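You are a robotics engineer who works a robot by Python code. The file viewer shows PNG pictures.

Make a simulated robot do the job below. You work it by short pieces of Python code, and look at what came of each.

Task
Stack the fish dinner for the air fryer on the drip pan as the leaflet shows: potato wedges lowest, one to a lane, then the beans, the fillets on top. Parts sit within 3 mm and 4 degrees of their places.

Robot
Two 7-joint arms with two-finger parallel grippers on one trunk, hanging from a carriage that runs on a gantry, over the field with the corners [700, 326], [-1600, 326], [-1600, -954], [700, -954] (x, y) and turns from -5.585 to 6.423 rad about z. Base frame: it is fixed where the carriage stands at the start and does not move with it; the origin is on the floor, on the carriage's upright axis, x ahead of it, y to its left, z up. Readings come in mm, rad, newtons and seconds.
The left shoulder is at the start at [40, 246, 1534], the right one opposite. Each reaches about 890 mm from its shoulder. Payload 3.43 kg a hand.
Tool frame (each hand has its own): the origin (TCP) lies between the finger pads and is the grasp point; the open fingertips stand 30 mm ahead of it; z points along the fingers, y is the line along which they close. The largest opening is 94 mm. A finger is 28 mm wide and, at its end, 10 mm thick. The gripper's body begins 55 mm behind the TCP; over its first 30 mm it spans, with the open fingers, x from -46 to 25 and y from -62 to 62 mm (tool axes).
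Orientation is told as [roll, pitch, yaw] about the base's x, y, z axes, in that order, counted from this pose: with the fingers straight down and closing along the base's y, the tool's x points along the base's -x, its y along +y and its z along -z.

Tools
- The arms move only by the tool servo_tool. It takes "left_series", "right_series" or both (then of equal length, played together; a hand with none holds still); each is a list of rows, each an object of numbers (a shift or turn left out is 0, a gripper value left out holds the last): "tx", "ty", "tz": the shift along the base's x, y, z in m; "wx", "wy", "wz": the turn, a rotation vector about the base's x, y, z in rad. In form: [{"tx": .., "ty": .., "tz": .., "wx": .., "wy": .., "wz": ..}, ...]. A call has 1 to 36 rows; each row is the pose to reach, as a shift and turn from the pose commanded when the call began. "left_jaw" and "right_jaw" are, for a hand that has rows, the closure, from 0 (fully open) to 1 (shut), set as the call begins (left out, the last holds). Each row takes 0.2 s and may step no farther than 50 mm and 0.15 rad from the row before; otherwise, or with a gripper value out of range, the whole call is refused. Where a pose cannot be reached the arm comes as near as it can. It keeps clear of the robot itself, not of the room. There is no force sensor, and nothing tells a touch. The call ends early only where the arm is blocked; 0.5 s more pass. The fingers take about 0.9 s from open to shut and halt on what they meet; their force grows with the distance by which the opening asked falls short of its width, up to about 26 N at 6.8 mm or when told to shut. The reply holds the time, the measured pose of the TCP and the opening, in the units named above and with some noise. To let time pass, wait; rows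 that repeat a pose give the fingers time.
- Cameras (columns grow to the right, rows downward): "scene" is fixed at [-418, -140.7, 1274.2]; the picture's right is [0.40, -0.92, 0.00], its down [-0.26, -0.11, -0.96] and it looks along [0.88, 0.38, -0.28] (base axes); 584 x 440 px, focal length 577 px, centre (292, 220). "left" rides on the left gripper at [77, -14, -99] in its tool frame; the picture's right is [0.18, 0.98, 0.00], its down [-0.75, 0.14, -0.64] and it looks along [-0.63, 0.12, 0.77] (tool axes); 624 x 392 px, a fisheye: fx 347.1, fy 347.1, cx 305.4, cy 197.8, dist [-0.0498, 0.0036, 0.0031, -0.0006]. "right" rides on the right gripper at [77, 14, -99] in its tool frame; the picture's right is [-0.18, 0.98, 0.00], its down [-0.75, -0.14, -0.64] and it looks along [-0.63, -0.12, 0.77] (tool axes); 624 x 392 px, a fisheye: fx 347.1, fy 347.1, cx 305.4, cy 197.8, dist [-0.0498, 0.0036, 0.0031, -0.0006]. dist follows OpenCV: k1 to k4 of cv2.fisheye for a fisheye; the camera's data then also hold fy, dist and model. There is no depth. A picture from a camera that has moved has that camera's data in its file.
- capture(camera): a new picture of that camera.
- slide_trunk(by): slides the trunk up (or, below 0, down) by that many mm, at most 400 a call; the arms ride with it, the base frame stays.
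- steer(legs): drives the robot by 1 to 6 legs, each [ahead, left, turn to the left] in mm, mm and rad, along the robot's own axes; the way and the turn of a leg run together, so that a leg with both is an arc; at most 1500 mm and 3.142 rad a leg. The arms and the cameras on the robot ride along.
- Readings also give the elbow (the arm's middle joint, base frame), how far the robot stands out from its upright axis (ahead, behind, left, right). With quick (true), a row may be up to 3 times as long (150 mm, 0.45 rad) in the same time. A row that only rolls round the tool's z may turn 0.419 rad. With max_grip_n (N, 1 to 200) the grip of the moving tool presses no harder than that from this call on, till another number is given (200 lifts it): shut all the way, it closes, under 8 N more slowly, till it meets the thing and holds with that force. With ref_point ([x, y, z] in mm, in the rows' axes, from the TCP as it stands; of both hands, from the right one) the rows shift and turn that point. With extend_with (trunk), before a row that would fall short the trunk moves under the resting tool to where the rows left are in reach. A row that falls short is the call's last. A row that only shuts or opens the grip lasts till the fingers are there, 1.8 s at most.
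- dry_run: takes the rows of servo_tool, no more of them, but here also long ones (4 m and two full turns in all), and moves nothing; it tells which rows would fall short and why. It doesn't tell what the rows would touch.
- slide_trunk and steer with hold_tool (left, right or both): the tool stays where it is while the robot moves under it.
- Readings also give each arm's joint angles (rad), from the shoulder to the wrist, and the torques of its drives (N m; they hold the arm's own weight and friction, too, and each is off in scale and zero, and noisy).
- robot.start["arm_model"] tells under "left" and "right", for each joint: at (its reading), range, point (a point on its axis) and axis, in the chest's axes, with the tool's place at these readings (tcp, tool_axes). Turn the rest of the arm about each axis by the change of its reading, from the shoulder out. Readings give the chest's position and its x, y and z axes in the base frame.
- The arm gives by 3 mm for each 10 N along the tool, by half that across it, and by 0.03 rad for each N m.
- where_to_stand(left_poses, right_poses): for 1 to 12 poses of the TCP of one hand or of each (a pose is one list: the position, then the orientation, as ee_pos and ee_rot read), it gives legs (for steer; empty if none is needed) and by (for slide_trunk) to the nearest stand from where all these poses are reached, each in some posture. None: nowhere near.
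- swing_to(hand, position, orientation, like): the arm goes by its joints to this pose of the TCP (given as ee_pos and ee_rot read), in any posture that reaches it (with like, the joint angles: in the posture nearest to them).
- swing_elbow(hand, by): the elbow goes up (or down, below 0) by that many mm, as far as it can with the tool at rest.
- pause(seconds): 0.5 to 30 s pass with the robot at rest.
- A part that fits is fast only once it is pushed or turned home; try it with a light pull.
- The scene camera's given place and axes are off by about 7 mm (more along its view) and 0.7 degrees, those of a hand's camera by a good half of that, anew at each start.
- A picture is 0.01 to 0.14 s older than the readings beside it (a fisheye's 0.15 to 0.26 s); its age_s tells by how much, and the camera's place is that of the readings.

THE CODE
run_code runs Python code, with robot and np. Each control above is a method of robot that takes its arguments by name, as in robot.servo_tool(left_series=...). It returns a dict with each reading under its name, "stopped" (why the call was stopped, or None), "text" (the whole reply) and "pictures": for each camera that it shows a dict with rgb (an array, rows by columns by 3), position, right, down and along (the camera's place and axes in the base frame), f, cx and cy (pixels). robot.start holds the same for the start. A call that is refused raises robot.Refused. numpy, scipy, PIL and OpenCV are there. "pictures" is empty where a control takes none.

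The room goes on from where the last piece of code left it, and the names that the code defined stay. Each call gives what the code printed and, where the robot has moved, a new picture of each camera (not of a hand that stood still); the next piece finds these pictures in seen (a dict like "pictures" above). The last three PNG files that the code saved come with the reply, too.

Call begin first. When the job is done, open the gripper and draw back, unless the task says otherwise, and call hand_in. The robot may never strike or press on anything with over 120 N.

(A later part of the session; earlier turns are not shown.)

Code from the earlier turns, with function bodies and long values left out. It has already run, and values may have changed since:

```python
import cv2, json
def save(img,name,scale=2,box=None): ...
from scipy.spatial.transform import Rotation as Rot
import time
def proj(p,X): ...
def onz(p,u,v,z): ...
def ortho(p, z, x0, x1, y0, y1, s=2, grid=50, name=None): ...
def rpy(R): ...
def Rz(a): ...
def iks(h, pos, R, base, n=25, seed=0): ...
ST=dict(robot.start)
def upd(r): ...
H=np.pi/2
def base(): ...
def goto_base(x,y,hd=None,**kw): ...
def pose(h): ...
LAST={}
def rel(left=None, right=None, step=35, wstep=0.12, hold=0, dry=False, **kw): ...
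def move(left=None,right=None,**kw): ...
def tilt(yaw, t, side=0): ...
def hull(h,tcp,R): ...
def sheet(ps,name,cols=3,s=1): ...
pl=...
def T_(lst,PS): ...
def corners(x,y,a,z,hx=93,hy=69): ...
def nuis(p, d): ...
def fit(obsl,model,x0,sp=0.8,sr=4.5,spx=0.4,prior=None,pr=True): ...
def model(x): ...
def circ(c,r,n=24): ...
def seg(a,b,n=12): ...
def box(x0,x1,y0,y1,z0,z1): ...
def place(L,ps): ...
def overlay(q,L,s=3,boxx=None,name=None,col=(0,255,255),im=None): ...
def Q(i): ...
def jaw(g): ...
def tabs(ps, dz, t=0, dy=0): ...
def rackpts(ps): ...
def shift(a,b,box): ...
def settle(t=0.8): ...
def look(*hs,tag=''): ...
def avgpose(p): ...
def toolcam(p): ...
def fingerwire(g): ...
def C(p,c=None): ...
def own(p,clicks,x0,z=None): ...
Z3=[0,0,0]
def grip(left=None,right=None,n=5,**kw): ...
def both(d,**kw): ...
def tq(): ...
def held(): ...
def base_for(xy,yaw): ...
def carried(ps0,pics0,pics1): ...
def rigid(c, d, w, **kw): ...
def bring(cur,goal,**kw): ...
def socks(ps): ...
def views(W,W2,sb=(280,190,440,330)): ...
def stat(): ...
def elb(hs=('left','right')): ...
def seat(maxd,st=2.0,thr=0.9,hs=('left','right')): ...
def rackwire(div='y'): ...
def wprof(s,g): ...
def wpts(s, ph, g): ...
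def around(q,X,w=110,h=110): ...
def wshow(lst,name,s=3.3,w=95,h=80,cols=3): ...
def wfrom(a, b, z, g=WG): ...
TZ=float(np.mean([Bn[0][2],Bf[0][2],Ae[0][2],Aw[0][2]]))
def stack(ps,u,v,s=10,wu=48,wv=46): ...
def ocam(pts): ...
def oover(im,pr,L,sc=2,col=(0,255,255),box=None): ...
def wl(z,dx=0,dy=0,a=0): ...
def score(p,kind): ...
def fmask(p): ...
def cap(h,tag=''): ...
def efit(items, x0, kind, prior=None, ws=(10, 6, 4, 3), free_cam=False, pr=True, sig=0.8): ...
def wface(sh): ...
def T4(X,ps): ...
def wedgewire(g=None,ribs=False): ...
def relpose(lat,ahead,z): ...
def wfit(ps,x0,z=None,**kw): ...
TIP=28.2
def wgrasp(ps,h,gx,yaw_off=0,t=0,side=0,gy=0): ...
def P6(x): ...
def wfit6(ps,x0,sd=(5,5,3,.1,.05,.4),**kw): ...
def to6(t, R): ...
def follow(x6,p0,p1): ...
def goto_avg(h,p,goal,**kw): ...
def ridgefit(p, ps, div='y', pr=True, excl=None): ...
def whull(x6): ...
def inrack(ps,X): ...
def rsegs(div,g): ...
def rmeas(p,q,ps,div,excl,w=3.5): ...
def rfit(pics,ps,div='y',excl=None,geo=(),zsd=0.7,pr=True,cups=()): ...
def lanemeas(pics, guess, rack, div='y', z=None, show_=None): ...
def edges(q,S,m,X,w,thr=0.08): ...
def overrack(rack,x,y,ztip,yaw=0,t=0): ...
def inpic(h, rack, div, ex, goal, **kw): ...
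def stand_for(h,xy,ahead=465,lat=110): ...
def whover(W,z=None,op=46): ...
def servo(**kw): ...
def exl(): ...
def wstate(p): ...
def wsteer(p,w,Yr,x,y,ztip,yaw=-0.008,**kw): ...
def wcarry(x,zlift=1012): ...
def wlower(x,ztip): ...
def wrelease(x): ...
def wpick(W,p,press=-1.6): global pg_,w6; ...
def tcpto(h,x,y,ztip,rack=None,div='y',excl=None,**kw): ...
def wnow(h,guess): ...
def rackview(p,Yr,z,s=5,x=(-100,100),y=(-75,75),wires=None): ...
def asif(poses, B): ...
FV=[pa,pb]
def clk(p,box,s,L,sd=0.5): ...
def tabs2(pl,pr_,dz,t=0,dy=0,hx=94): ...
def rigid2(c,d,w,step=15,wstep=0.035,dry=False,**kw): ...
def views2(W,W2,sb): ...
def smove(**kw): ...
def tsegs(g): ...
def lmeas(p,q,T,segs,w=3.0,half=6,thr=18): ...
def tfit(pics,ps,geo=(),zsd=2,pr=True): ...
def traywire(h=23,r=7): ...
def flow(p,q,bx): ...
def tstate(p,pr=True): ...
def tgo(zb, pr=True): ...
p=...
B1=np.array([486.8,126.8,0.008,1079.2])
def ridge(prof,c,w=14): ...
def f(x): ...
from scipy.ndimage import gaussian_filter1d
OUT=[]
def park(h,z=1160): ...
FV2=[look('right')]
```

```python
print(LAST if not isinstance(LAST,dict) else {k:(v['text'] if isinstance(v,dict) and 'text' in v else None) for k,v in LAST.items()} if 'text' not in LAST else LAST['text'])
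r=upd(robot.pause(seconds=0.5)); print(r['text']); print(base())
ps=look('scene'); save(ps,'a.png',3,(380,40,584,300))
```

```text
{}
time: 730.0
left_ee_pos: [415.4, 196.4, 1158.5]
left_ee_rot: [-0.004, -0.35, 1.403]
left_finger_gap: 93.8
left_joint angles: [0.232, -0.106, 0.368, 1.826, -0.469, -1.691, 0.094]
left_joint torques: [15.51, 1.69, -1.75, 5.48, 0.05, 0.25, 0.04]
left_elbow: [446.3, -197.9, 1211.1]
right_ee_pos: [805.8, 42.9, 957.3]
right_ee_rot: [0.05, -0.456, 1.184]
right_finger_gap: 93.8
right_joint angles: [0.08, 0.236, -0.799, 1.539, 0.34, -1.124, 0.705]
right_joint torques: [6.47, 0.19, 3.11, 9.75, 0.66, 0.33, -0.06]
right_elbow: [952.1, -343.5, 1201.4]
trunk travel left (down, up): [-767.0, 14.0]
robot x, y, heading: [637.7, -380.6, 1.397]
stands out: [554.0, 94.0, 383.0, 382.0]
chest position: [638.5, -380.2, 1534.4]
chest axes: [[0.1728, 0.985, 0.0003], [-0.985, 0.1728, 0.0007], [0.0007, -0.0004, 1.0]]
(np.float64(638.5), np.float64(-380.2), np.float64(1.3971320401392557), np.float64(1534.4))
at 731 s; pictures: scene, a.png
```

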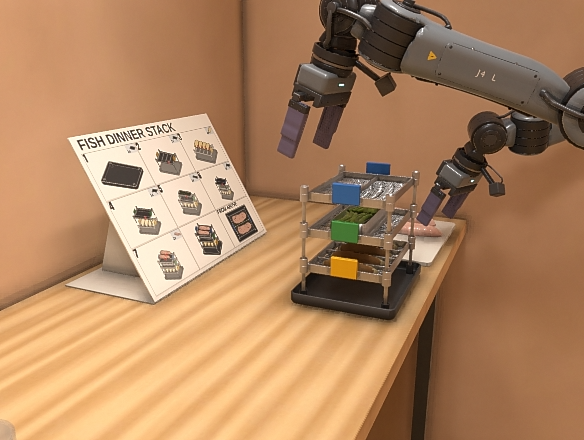

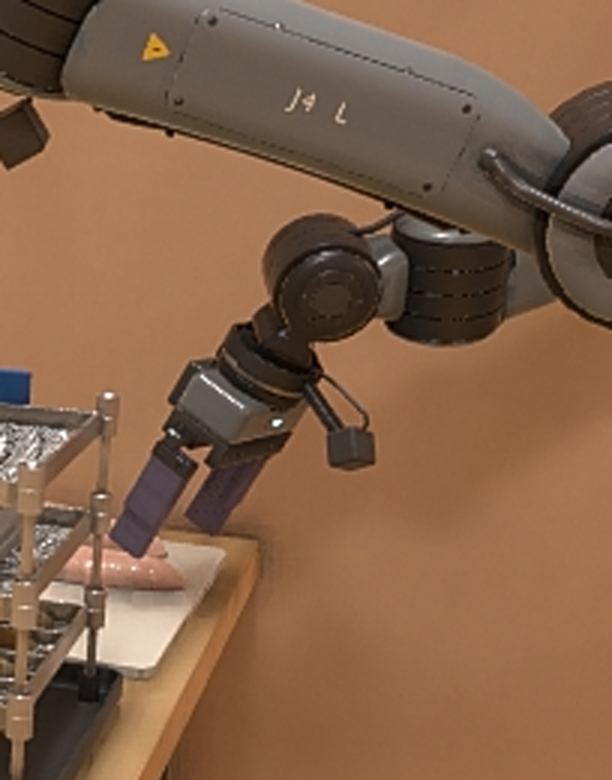

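```python
bx,by,bh,_=base(); goto_base(bx-90,by)
t,R=pose('right'); smove(right=(t+[20,50,60],tilt(bh,0)))
print(base(),ST['stands out'],ST['right_elbow'],pose('right')[0],ST['right_joint angles'])
smove(right=(relpose(-170,520,1020),tilt(bh,0)))
print(base(),ST['stands out'],ST['right_elbow'],pose('right')[0],ST['right_joint angles'])
FZ=892.5
sheet([ortho(C(p),FZ+8,775,965,25,240,3.2,grid=25) for p in (FV2[2],FV2[3],FV2[4],FV2[5],FV[0],FV[1])],'a.png',3)
```

```text
(np.float64(547.9), np.float64(-379.9), np.float64(1.396819272090939), np.float64(1533.5)) [553.0, 94.0, 382.0, 308.0] [784.8, -266.5, 1216.1] [ 738.4   94.4 1016.8] [0.258, -0.077, -0.267, 1.367, -0.11, -1.635, 0.389]
(np.float64(547.8), np.float64(-380.0), np.float64(1.3969177646208935), np.float64(1533.5)) [569.0, 94.0, 382.0, 306.0] [801.1, -258.2, 1219.1] [ 805.1  103.5 1020.7] [0.281, -0.045, -0.115, 1.353, -0.161, -1.641, 0.276]
at 735 s; pictures: scene, right, left, a.png
```

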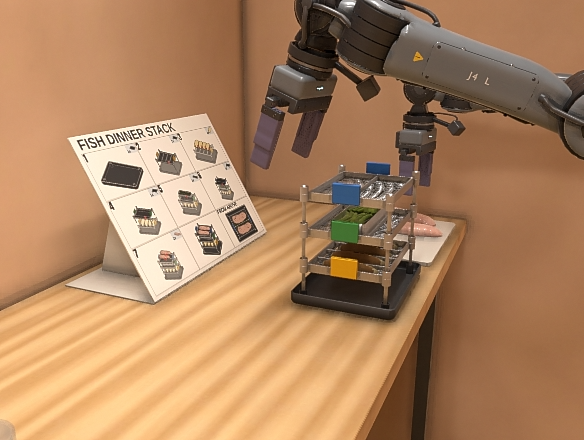

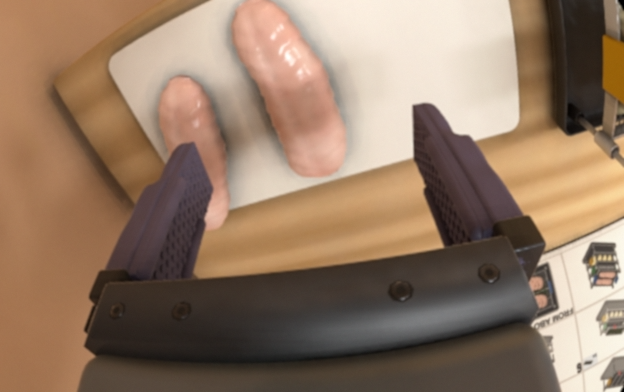

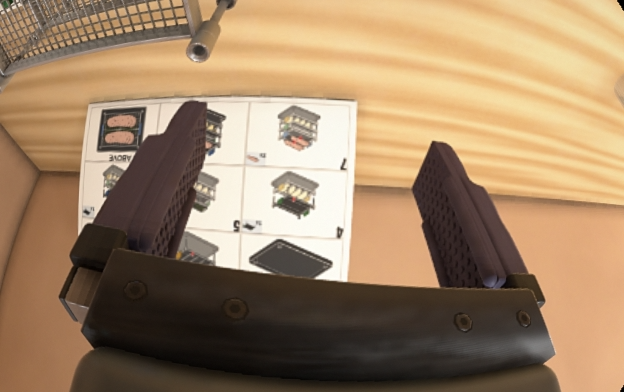

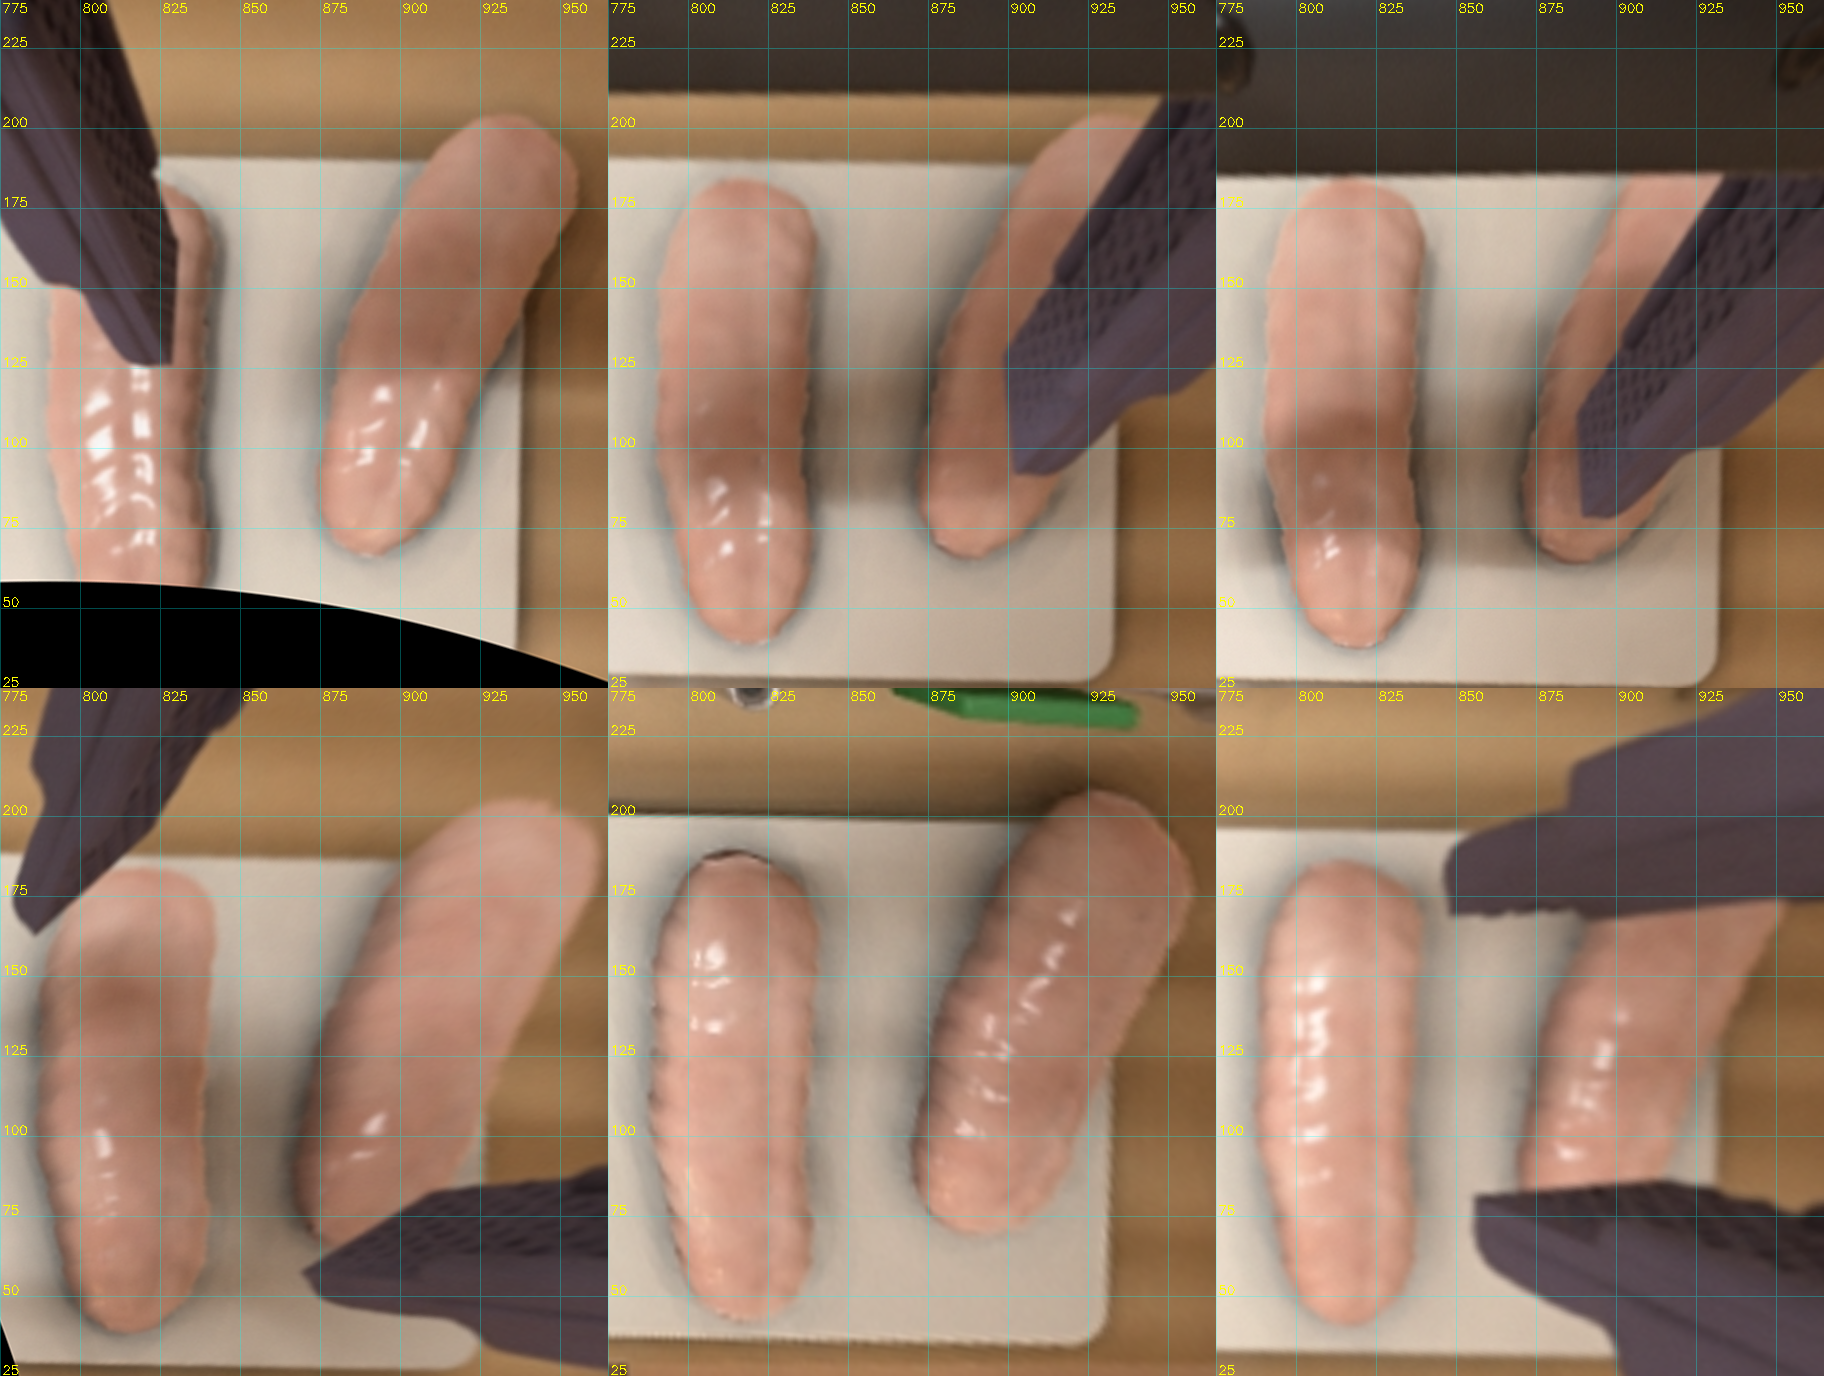

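```python
def resamp(X,n):
    X=np.vstack([X,X[:1]]); d=np.r_[0,np.cumsum(np.linalg.norm(np.diff(X,axis=0),axis=1))]; t=np.linspace(0,d[-1],n,endpoint=False)
    return np.c_[np.interp(t,d,X[:,0]),np.interp(t,d,X[:,1])]
O=[]
for X in OUT:
    X=X-[0,31.85*np.sign(X[:,1].mean())]
    if np.sum(X[:,0]*np.roll(X[:,1],-1)-X[:,1]*np.roll(X[:,0],-1))<0: X=X[::-1]
    i=np.argmin(np.abs(X[:,1])+1000*(X[:,0]<0)); O.append(resamp(np.roll(X,-i,0),360))
FO9=gaussian_filter1d((O[0]+O[1])/2,3,axis=0,mode='wrap')[::4]     # leaflet outline about the lane's centre, ccw
def nrm(X): t=np.roll(X,-1,0)-np.roll(X,1,0); t/=np.linalg.norm(t,axis=1)[:,None]; return np.c_[t[:,1],-t[:,0]]
FN=nrm(FO9); NF=len(FO9)
up_=FO9[FN[:,1]>0]; lo_=FO9[FN[:,1]<0]; up_=up_[np.argsort(up_[:,0])]; lo_=lo_[np.argsort(lo_[:,0])]
cx_=50*np.tanh(FO9[:,0]/58)/np.tanh(72/58); FC=np.c_[cx_,(np.interp(cx_,*up_.T)+np.interp(cx_,*lo_.T))/2]
TH=np.linspace(0,np.pi/2,40); ph=np.arange(NF)/NF*2*np.pi
KB=np.array([np.ones(NF)]+[f(k*ph) for k in range(2,9) for f in(np.cos,np.sin)]).T
def fsurf(sh):
    h0,h1,e,z0=sh[:4]; Bs=FO9+FN*(KB[:,:len(sh)-4]@sh[4:])[:,None]; h=h0+h1*FC[:,0]/50
    XY=FC[:,None]+(Bs-FC)[:,None]*(np.cos(TH)**e)[None,:,None]; Z=z0+(h-z0)[:,None]*(np.sin(TH)**e)[None]
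    return np.dstack([XY,Z])
def fsil(S,t,R,cam):
    c=R.T@(np.asarray(cam)-t); Pq=c[:2]+(S[...,:2]-c[:2])*(c[2]/(c[2]-S[...,2]))[...,None]
    v=(Pq*FN[:,None]).sum(-1); w=np.exp((v-v.max(1,keepdims=True))/0.05); w/=w.sum(1,keepdims=True)
    return (S*w[...,None]).sum(1)@R.T+t
def fitem(p,pf,sf):
    cam=C(p)['position']; return (p,lambda x:fsil(sf(x),*pf(x),cam))
P4=lambda a,z=FZ:(np.array([a[0],a[1],z]),Rz(a[2]))
FA=np.array([814,113,-H+0.0]); FB=np.array([909,136,-H-0.36])
cache={}
def sfx(x):
    k=tuple(x[6:]); 
    if k not in cache: cache.clear(); cache[k]=fsurf(np.array(k))
    return cache[k]
VA=[FV2[3],FV2[4],FV2[5],FV[0],FV[1],FV2[0]]; VB=[FV2[2],FV2[1],FV2[5],FV[0]]
items=[fitem(p,lambda x:P4(x[:3]),sfx) for p in VA]+[fitem(p,lambda x:P4(x[3:6]),sfx) for p in VB]
t0=time.time()
x=efit(items,np.r_[FA,FB,20,-3,1,1,1],'fish',prior=lambda x:(x[6:]-[20,-3,1,1,1])/[5,3,.3,2,1],ws=(10,5,3))
print(time.time()-t0)
sheet([overlay(C(p),[np.vstack([fn(x),fn(x)[:1]])],2.2,around(C(p),fn(x)) if False else (lambda uv:(int(np.clip(uv[0]-105,0,414)),int(np.clip(uv[1]-105,0,182)),int(np.clip(uv[0]-105,0,414))+210,int(np.clip(uv[1]-105,0,182))+210))(proj(C(p),fn(x)).mean(0))) for p,fn in items[:5]+items[6:9]],'a.png',4)
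```

```text
fit [816.659, 113.878, -1.549, 912.134, 136.822, -1.95, 25.039, -2.84, 1.018, 0.313, 2.155] n [86, 76, 68, 89, 90, 23, 89, 78, 56, 85] rms 0.63
4.932685136795044
at 735 s; pictures: a.png
```

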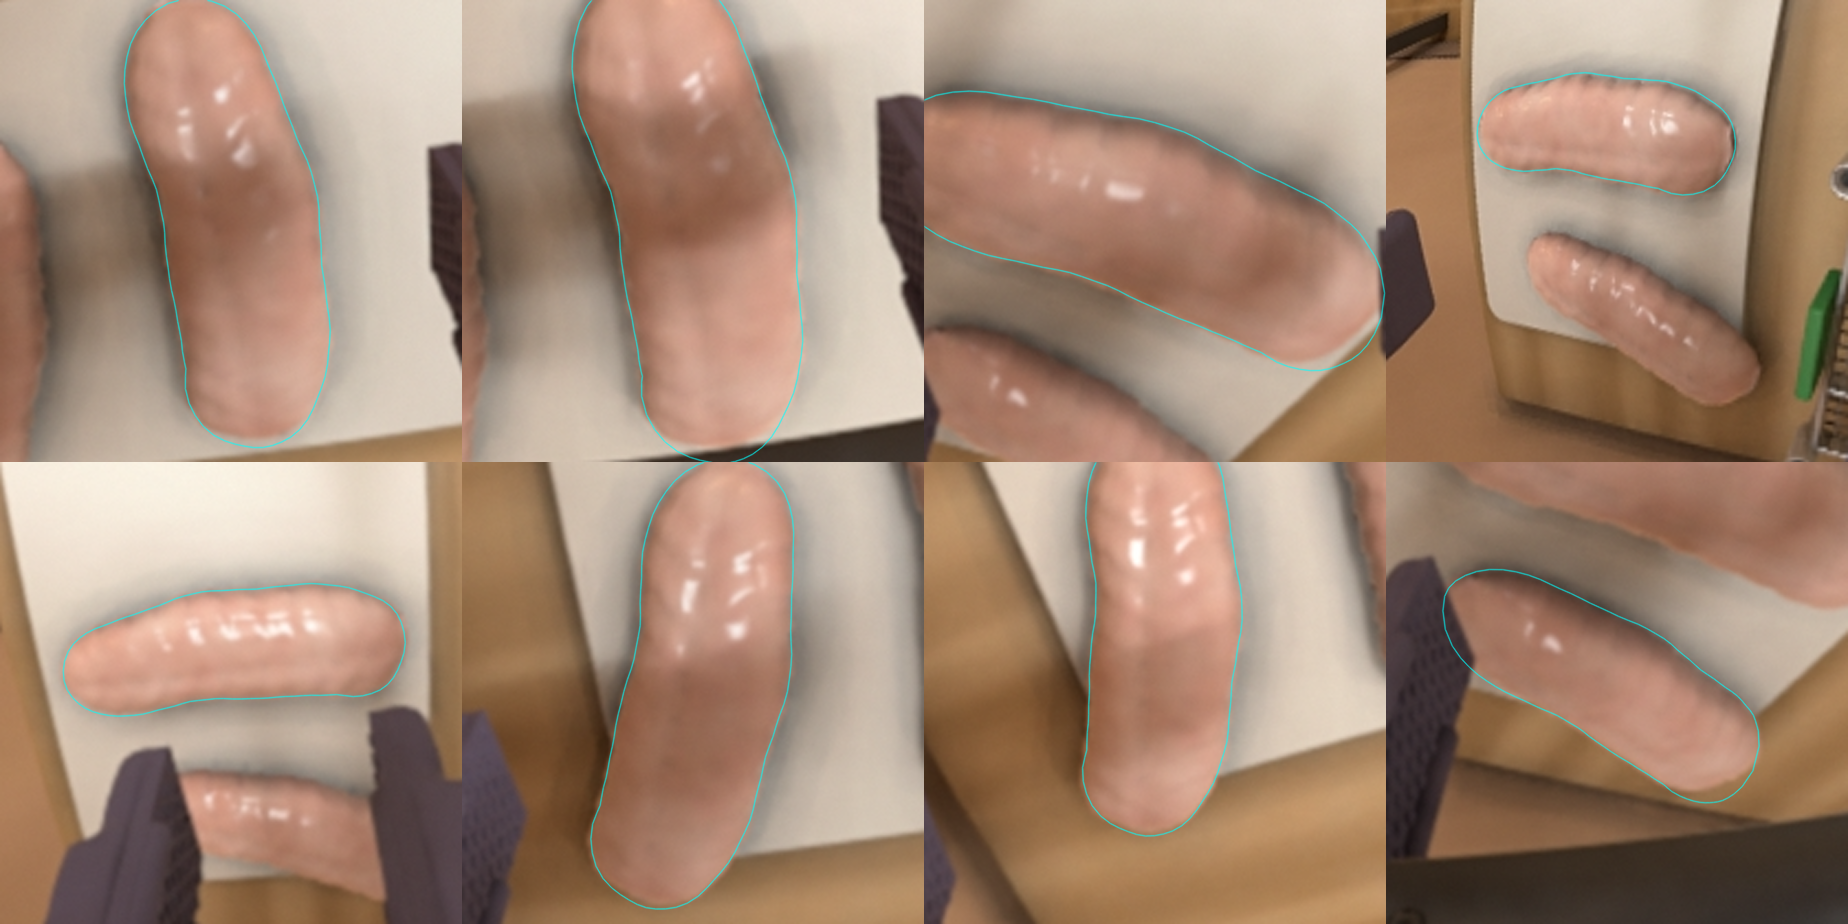

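```python
def fsurf(sh):
    h0,h1,h2,h3,e0_,e1,e2,z0=sh[:8]; Bs=FO9+FN*(KB[:,:len(sh)-8]@sh[8:])[:,None]; s_=FC[:,0]/50; h=h0+h1*s_+h2*s_**2+h3*s_**3
    e=np.clip(e0_+e1*np.clip(-FN[:,0],0,1)**2+e2*np.clip(FN[:,0],0,1)**2,.3,2)[:,None]
    XY=FC[:,None]+(Bs-FC)[:,None]*(np.abs(np.cos(TH))[None]**e)[...,None]; Z=z0+(h-z0)[:,None]*np.sin(TH)[None]**e
    return np.dstack([XY,Z])
sh0=np.r_[25,-3,-3,0,1,.2,.2,1,2,np.zeros(14)]; sd=np.r_[5,3,4,3,.3,.4,.4,1.5,1,np.full(14,.6)]
cache.clear(); t0=time.time()
x=efit(items,np.r_[x[:6],sh0],'fish',prior=lambda x:(x[6:]-sh0)/sd,ws=(5,3),free_cam=True)
print(time.time()-t0)
FSH=x[6:].copy(); FS=fsurf(FSH)
def crop(p,X,hw=115):
    uv=proj(C(p),X).mean(0); a=int(np.clip(uv[0]-hw,0,624-2*hw)); b=int(np.clip(uv[1]-hw,0,392-2*hw)); return (a,b,a+2*hw,b+2*hw)
sheet([overlay(C(p),[np.vstack([fn(x),fn(x)[:1]])],2,crop(p,fn(x))) for p,fn in items[:5]+items[6:9]],'a.png',4)
Bs=FS[:,0,:2]; print('bbox',Bs.min(0),Bs.max(0),(Bs.min(0)+Bs.max(0))/2,'leaflet',FO9.min(0),FO9.max(0))
dn=((Bs-FO9)*FN).sum(1); J=np.c_[FN,FO9[:,0]*FN[:,1]-FO9[:,1]*FN[:,0],np.ones(NF)]; print('reg',np.linalg.lstsq(J,dn,rcond=None)[0], dn.round(1)[::3])
from scipy.interpolate import griddata
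gx,gy=np.meshgrid(np.arange(-80,80,.5),np.arange(-32,32,.5)); hz=griddata(FS[...,:2].reshape(-1,2),FS[...,2].ravel(),(gx,gy),fill_value=0)
import matplotlib.path as mp_ if False else None
```

```text
Traceback (most recent call last):
  File "code139", line 18
    import matplotlib.path as mp_ if False else None
                                  ^^
SyntaxError: invalid syntax
at 735 s; pictures: none, as the robot has not moved
```

```python
def fsurf(sh):
    h0,h1,h2,h3,e0_,e1,e2,z0=sh[:8]; Bs=FO9+FN*(KB[:,:len(sh)-8]@sh[8:])[:,None]; s_=FC[:,0]/50; h=h0+h1*s_+h2*s_**2+h3*s_**3
    e=np.clip(e0_+e1*np.clip(-FN[:,0],0,1)**2+e2*np.clip(FN[:,0],0,1)**2,.3,2)[:,None]
    XY=FC[:,None]+(Bs-FC)[:,None]*(np.abs(np.cos(TH))[None]**e)[...,None]; Z=z0+(h-z0)[:,None]*np.sin(TH)[None]**e
    return np.dstack([XY,Z])
sh0=np.r_[25,-3,-3,0,1,.2,.2,1,2,np.zeros(14)]; sd=np.r_[5,3,4,3,.3,.4,.4,1.5,1,np.full(14,.6)]
cache.clear(); t0=time.time()
x=efit(items,np.r_[x[:6],sh0],'fish',prior=lambda x:(x[6:]-sh0)/sd,ws=(5,3),free_cam=True)
print(time.time()-t0)
FSH=x[6:].copy(); FS=fsurf(FSH); FA=x[:3].copy(); FB=x[3:6].copy()
def crop(p,X,hw=115):
    uv=proj(C(p),X).mean(0); a=int(np.clip(uv[0]-hw,0,624-2*hw)); b=int(np.clip(uv[1]-hw,0,392-2*hw)); return (a,b,a+2*hw,b+2*hw)
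sheet([overlay(C(p),[np.vstack([fn(x),fn(x)[:1]])],2,crop(p,fn(x))) for p,fn in items[:5]+items[6:9]],'a.png',4)
Bs=FS[:,0,:2]; print('bbox',Bs.min(0),Bs.max(0),(Bs.min(0)+Bs.max(0))/2,'leaflet',FO9.min(0),FO9.max(0))
dn=((Bs-FO9)*FN).sum(1); J=np.c_[FN,FO9[:,0]*FN[:,1]-FO9[:,1]*FN[:,0],np.ones(NF)]; print('reg',np.linalg.lstsq(J,dn,rcond=None)[0], dn.round(1)[::3])
from scipy.interpolate import griddata
gx,gy=np.meshgrid(np.arange(-80,80,.5),np.arange(-32,32,.5)); hz=griddata(FS[...,:2].reshape(-1,2),FS[...,2].ravel(),(gx,gy),fill_value=0)
print('vol',hz.sum()*.25/1000,'com',(hz*gx).sum()/hz.sum(),(hz*gy).sum()/hz.sum(),hz.max())
U=Bs[FN[:,1]>0]; U=U[np.argsort(U[:,0])]; Lo=Bs[FN[:,1]<0]; Lo=Lo[np.argsort(Lo[:,0])]
for xx in range(-30,21,5): print(xx,np.interp(xx,*U.T).round(1),np.interp(xx,*Lo.T).round(1))
```

```text
fit [816.677, 114.37, -1.547, 912.341, 137.819, -1.95, 23.521, -1.866, -4.472, 0.068, 0.824, 0.41, 0.201, 0.194, 2.231, 0.431, -0.151, 0.21, 0.207, 0.123, 0.002, 0.061, 0.02, 0.133, 0.065, -0.058, -0.043, 0.195, 0.014] n [89, 78, 75, 90, 90, 23, 89, 78, 67, 83] rms 0.48
18.296980142593384
bbox [-72.976 -27.524] [75.38  25.881] [ 1.202 -0.821] leaflet [-70.08  -25.477] [72.056 23.14 ]
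reg [ 0.184  0.039 -0.003  2.231] [3.3 3.  2.4 2.2 1.9 1.6 1.6 1.8 1.8 1.8 2.3 2.9 2.8 2.4 2.6 2.9 2.5 1.8 1.9 2.2 2.1 2.  2.1 2.1 1.9 2.  2.1 2.1 2.2 2.8]
vol 107.6402635948466 com -2.3490587804384053 -1.0706846327439548 23.71343038717067
-30 23.0 -25.6
-25 22.5 -25.5
-20 21.9 -25.6
-15 21.6 -25.5
-10 21.4 -25.9
-5 21.0 -26.5
0 20.6 -26.9
5 19.8 -27.4
10 19.1 -27.4
15 18.9 -26.9
20 18.8 -26.1
at 735 s; pictures: a.png
```

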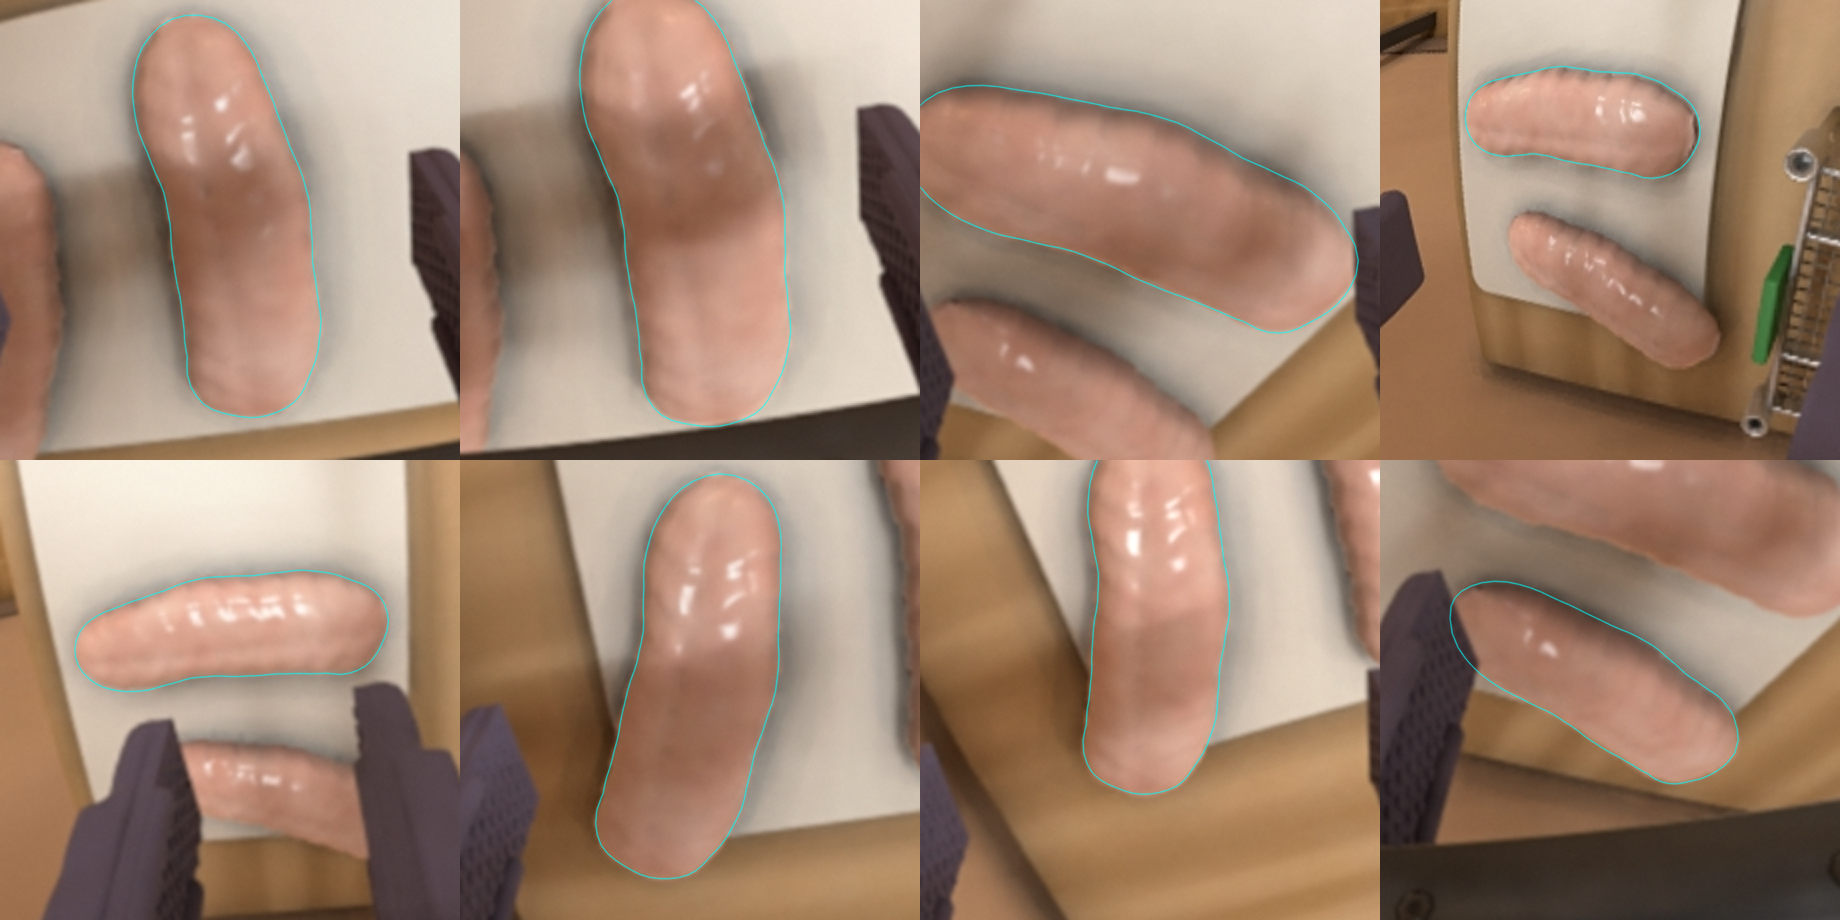

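```python
def ffit(pics,a,z=FZ,ws=(8,5,3),pr=True,sd=(6,6,.1)):
    a=np.array(a[:3],float)
    return efit([fitem(p,lambda x:P4(x,z),lambda x:FS) for p in pics],a,'fish',prior=lambda x:(x-a)/sd,ws=ws,pr=pr)
def fwire(p,t,R): X=fsil(FS,t,R,C(p)['position']); return [np.vstack([X,X[:1]])]
FGX,FGY,FGA=-3.5,-2.3,-0.055
def fgrasp(a,ztip,dx=0):
    g=np.array([a[0],a[1],FZ])+Rz(a[2])@np.array([FGX+dx,FGY,ztip+TIP]); return g,tilt(a[2]+np.pi+FGA,0)
def elbow_ok(): 
    assert ST['right_elbow'][0]<900,('elbow',ST['right_elbow'])
smove(right=fgrasp(FA,60,20),right_jaw=jaw(72),step=20); elbow_ok()
p1=look('right'); ffit([p1],FA)
smove(right=fgrasp(FA,32,12),step=15); elbow_ok()
p2=look('right'); FA=ffit([p2],FA); print(ST['right_elbow'],ST['right_joint angles'])
sheet([overlay(C(p),fwire(p,*P4(FA)),2.6,(130,0,490,290)) for p in (p1,p2)],'a.png',2)
```

```text
fit [816.363, 113.823, -1.545] n [88] rms 0.49
fit [816.753, 113.891, -1.549] n [80] rms 0.61
[814.5, -245.7, 1221.9] [0.326, -0.016, -0.131, 1.108, -0.206, -1.429, 0.185]
at 739 s; pictures: scene, right, a.png
```

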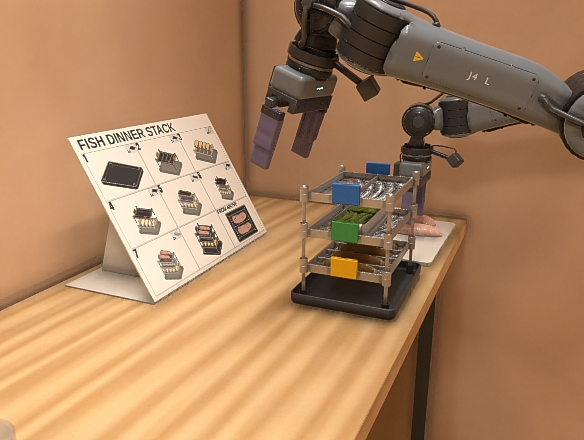

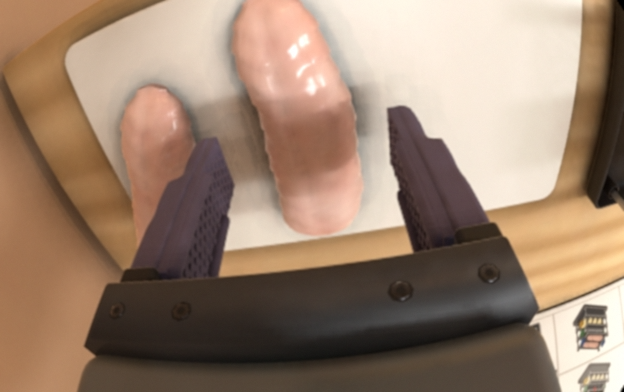

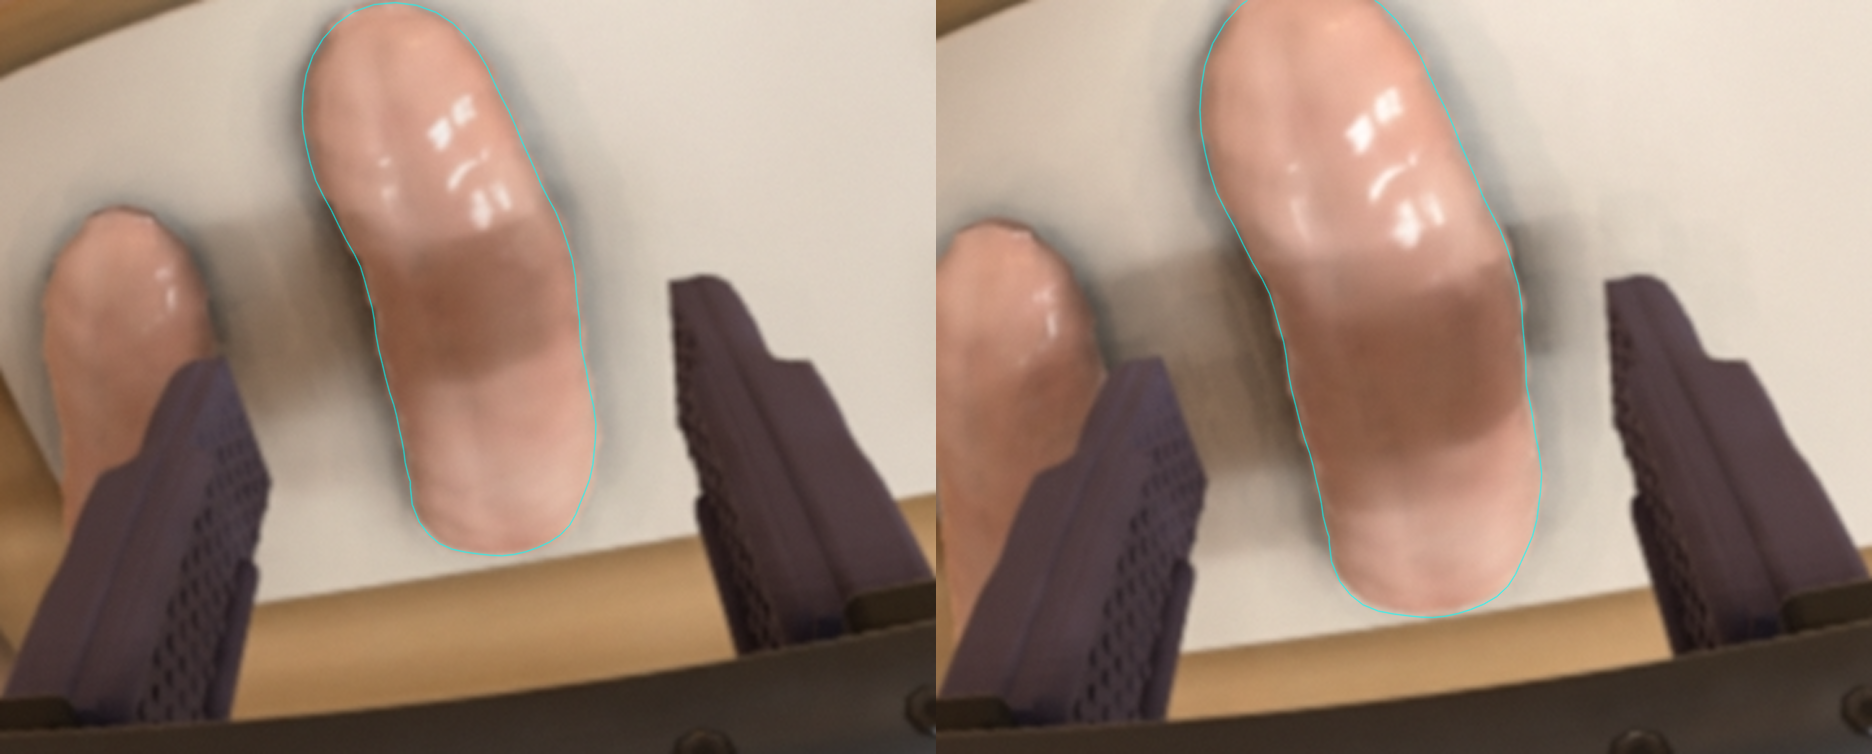

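```python
FBX=[(250,30,345,100),(280,120,350,190),(285,195,360,250)]
def fpick(a,p,ztip,N=8):
    global pf,Fg
    goto_avg('right',p,fgrasp(a,14),step=10)
    p=look('right'); b=ffit([p],a); a=(a+b)/2
    goto_avg('right',p,fgrasp(a,ztip),step=4)
    p=look('right'); b=ffit([p],a); t,R=avgpose(p); print('tips',t[2]-TIP-FZ,'tcp in fillet',Rz(b[2]).T@(t-[b[0],b[1],FZ]),rpy(R)); elbow_ok()
    grip(right=1,max_grip_n=N,n=9)
    pf=look('right'); Fg=ffit([pf],b); print('gap',pf['gap'],'moved',Fg-b)
    rel(right=([0,0,8],Z3),step=1.5); q1=look('right'); settle(3); q2=look('right')
    print('gap',q1['gap'],q2['gap']); print([flow(pf,q1,b)[0] for b in FBX]); print([flow(q1,q2,b)[0] for b in FBX])
    sheet([overlay(C(q),fwire(q,*fnow(q)),2.6,(130,0,490,290)) for q in (pf,q2)],'a.png',2)
    return q2
def fnow(p):
    ta,Ra=avgpose(pf); tb,Rb=avgpose(p); M=Rb@Ra.T; t,R=P4(Fg); return tb+M@(t-ta),M@R
q2=fpick(FA,p2,4.5)
```

```text
fit [816.667, 115.004, -1.55] n [73] rms 0.69
fit [817.098, 114.224, -1.549] n [67] rms 0.68
tips 4.121934517898467 tcp in fillet [-2.972 -2.523 32.322] [0.003 0.004 1.538]
fit [816.014, 115.076, -1.545] n [52] rms 0.65
gap 50.1 moved [-1.084  0.852  0.004]
gap 49.8 49.8
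[array([ 0.57, -0.22], dtype=float32), array([ 0.27, -0.16], dtype=float32), array([-1.15, -2.65], dtype=float32)]
[array([0.01, 0.03], dtype=float32), array([-0.08,  0.07], dtype=float32), array([-0.1 ,  0.03], dtype=float32)]
at 753 s; pictures: scene, right, a.png
```

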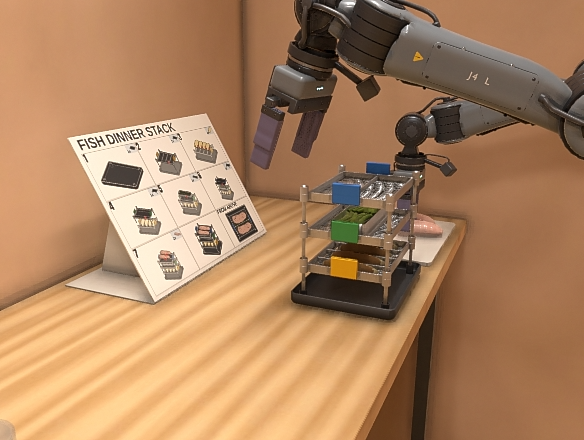

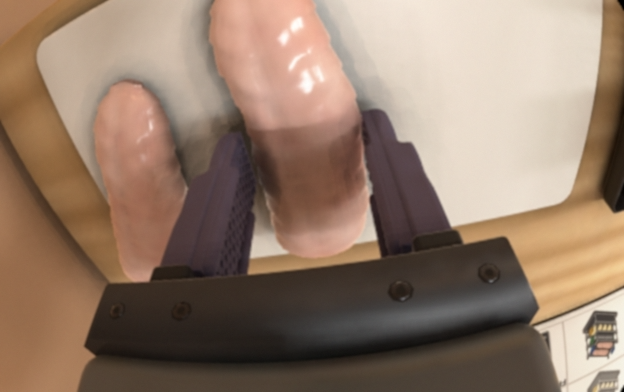

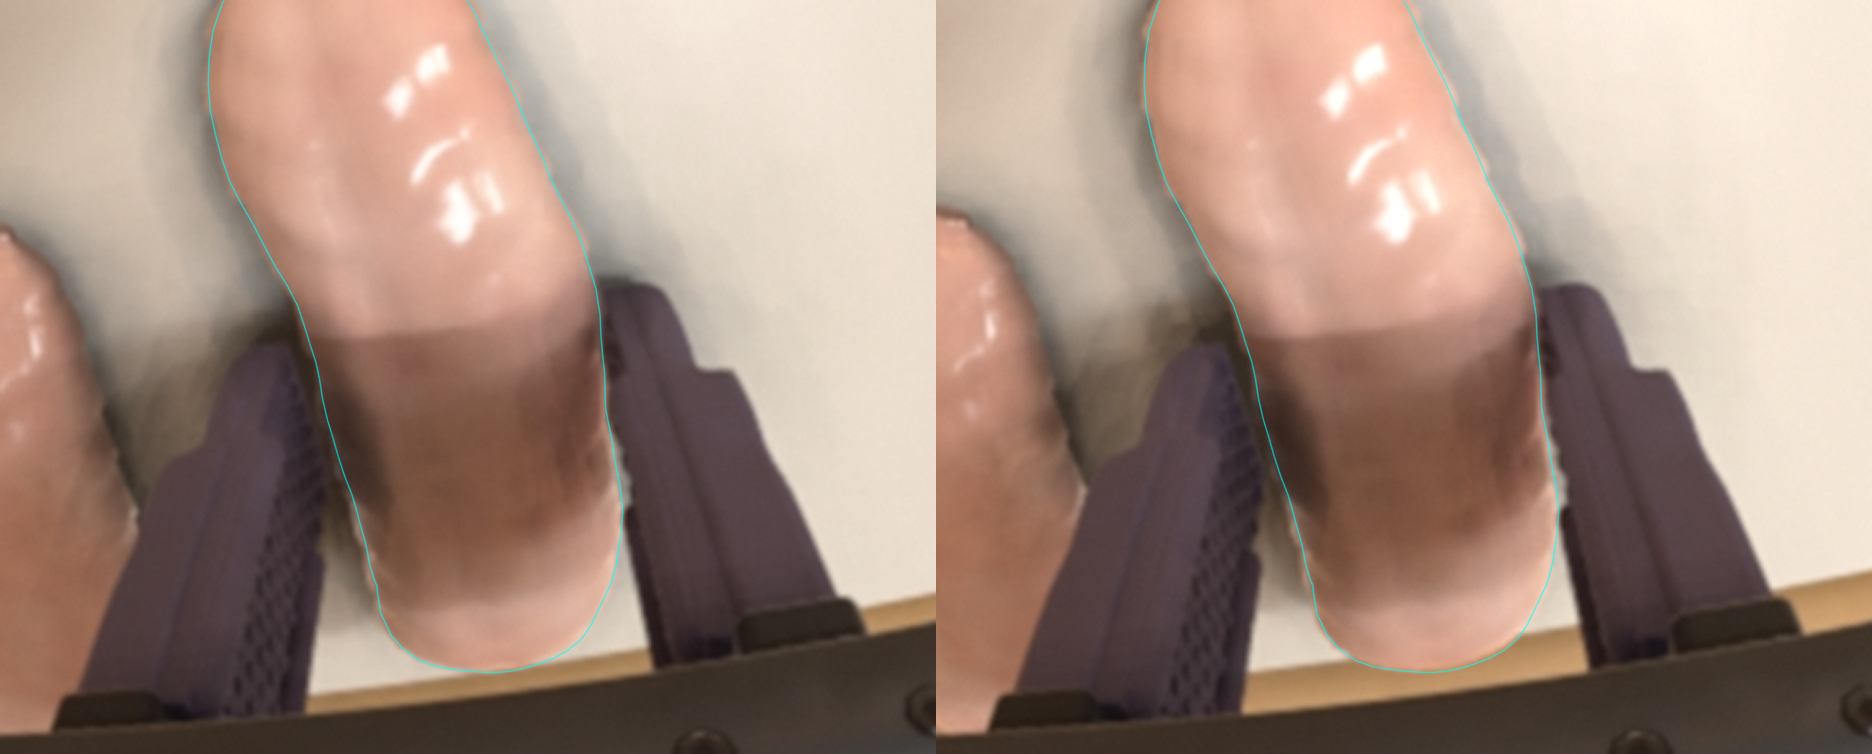

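```python
Fg[1]=114.4
def fcheck(ref):
    p=look('right'); fl=[flow(ref,p,b)[0] for b in FBX[:1]]; print('gap',p['gap'],fl,pose('right')[0],ST['right_elbow']); assert p['gap']>48.5; return p
def fcarry():
    t,R=pose('right'); smove(right=([t[0],t[1],1000],R),step=10); elbow_ok()
    t,R=pose('right'); bx,by,bh,_=base(); o=Rz(H-bh)@(t-[bx,by,0]); goto_base(745-o[0],110-o[1],H); elbow_ok(); fcheck(q2)
    p=look('right'); c,Rf=fnow(p); da=(B1[2]-Rot.from_matrix(Rf).as_rotvec()[2]); print('turn',da)
    t,R=pose('right'); smove(right=(t+[0,0,10],Rz(da)@R),wstep=0.07); elbow_ok()
    t,R=pose('right'); smove(right=(relpose(-150,592,1135),R),step=12); p=fcheck(q2); print(ST['right_joint angles'],base()); return p
p=fcarry()
overlay(C(p),fwire(p,*fnow(p)),2.6,(130,0,490,290),'a.png');
```

```text
gap 49.7 [array([-0.85,  1.52], dtype=float32)] [743.9 110.5 999.1] [800.7, -244.7, 1225.0]
turn 1.3771951639787547
Traceback (most recent call last):
  File "code143", line 10, in <module>
    p=fcarry()
  File "code143", line 9, in fcarry
    t,R=pose('right'); smove(right=(relpose(-150,592,1135),R),step=12); p=fcheck(q2); print(ST['right_joint angles'],base()); return p
                                                                          ~~~~~~^^^^
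  File "code143", line 3, in fcheck
    p=look('right'); fl=[flow(ref,p,b)[0] for b in FBX[:1]]; print('gap',p['gap'],fl,pose('right')[0],ST['right_elbow']); assert p['gap']>48.5; return p
                         ~~~~^^^^^^^^^
  File "code117", line 7, in flow
    M=np.eye(2,3,dtype=np.float32); cc_,M=cv2.findTransformECC(a,b,M,cv2.MOTION_TRANSLATION); return M[:,2].round(2),round(cc_,3)
                                          ~~~~~~~~~~~~~~~~~~~~^^^^^^^^^^^^^^^^^^^^^^^^^^^^^^
cv2.error: OpenCV(4.12.0) /io/opencv/modules/video/src/ecc.cpp:589: error: (-7:Iterations do not converge) The algorithm stopped before its convergence. The correlation is going to be minimized. Images may be uncorrelated or non-overlapped in function 'findTransformECC'
at 765 s; pictures: scene, right, left
```

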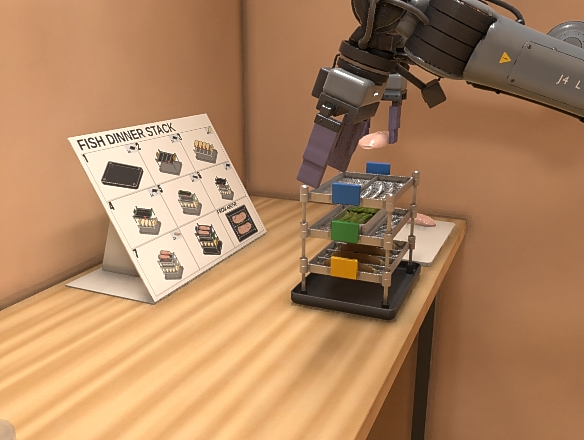

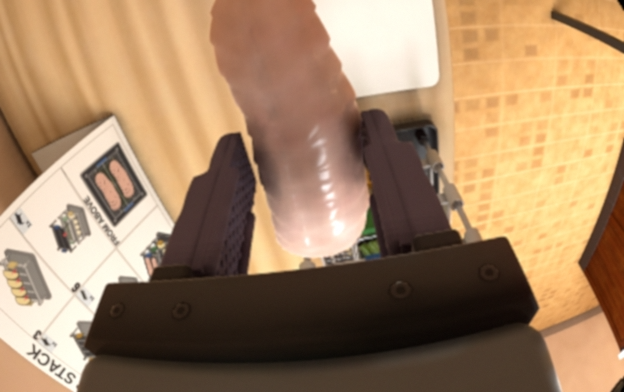

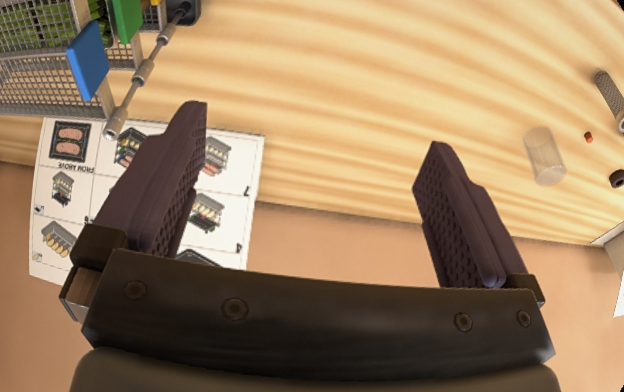

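```python
def fcheck(ref=None):
    p=look('right'); print('gap',p['gap'],pose('right')[0],ST['right_elbow']); assert p['gap']>48.5; return p
p=fcheck(); c,Rf=fnow(p); print(c,Rot.from_matrix(Rf).as_rotvec(),base(),ST['right_joint angles'],ST['stands out'])
overlay(C(p),fwire(p,c,Rf),2.6,(130,0,490,290),'a.png')
pl=look('left'); print(pose('left')[0],[onz(C(pl),uv,TZ).round() for uv in [(537,140),(589,137),(602,78),(618,180)]])
```

```text
gap 49.7 [ 718.5  166.4 1134.7] [763.7, -165.0, 1282.2]
[ 721.876  168.08  1102.646] [-0.002 -0.003  0.01 ] (np.float64(569.4), np.float64(-426.5), np.float64(1.5735963194775977), np.float64(1534.5)) [0.621, -0.171, 0.147, 1.155, -0.881, -1.871, -0.681] [648.0, 94.0, 382.0, 312.0]
Traceback (most recent call last):
  File "code144", line 5, in <module>
    pl=look('left'); print(pose('left')[0],[onz(C(pl),uv,TZ).round() for uv in [(537,140),(589,137),(602,78),(618,180)]])
                                            ~~~^^^^^^^^^^^^^
TypeError: onz() missing 1 required positional argument: 'z'
at 767 s; pictures: scene, a.png
```

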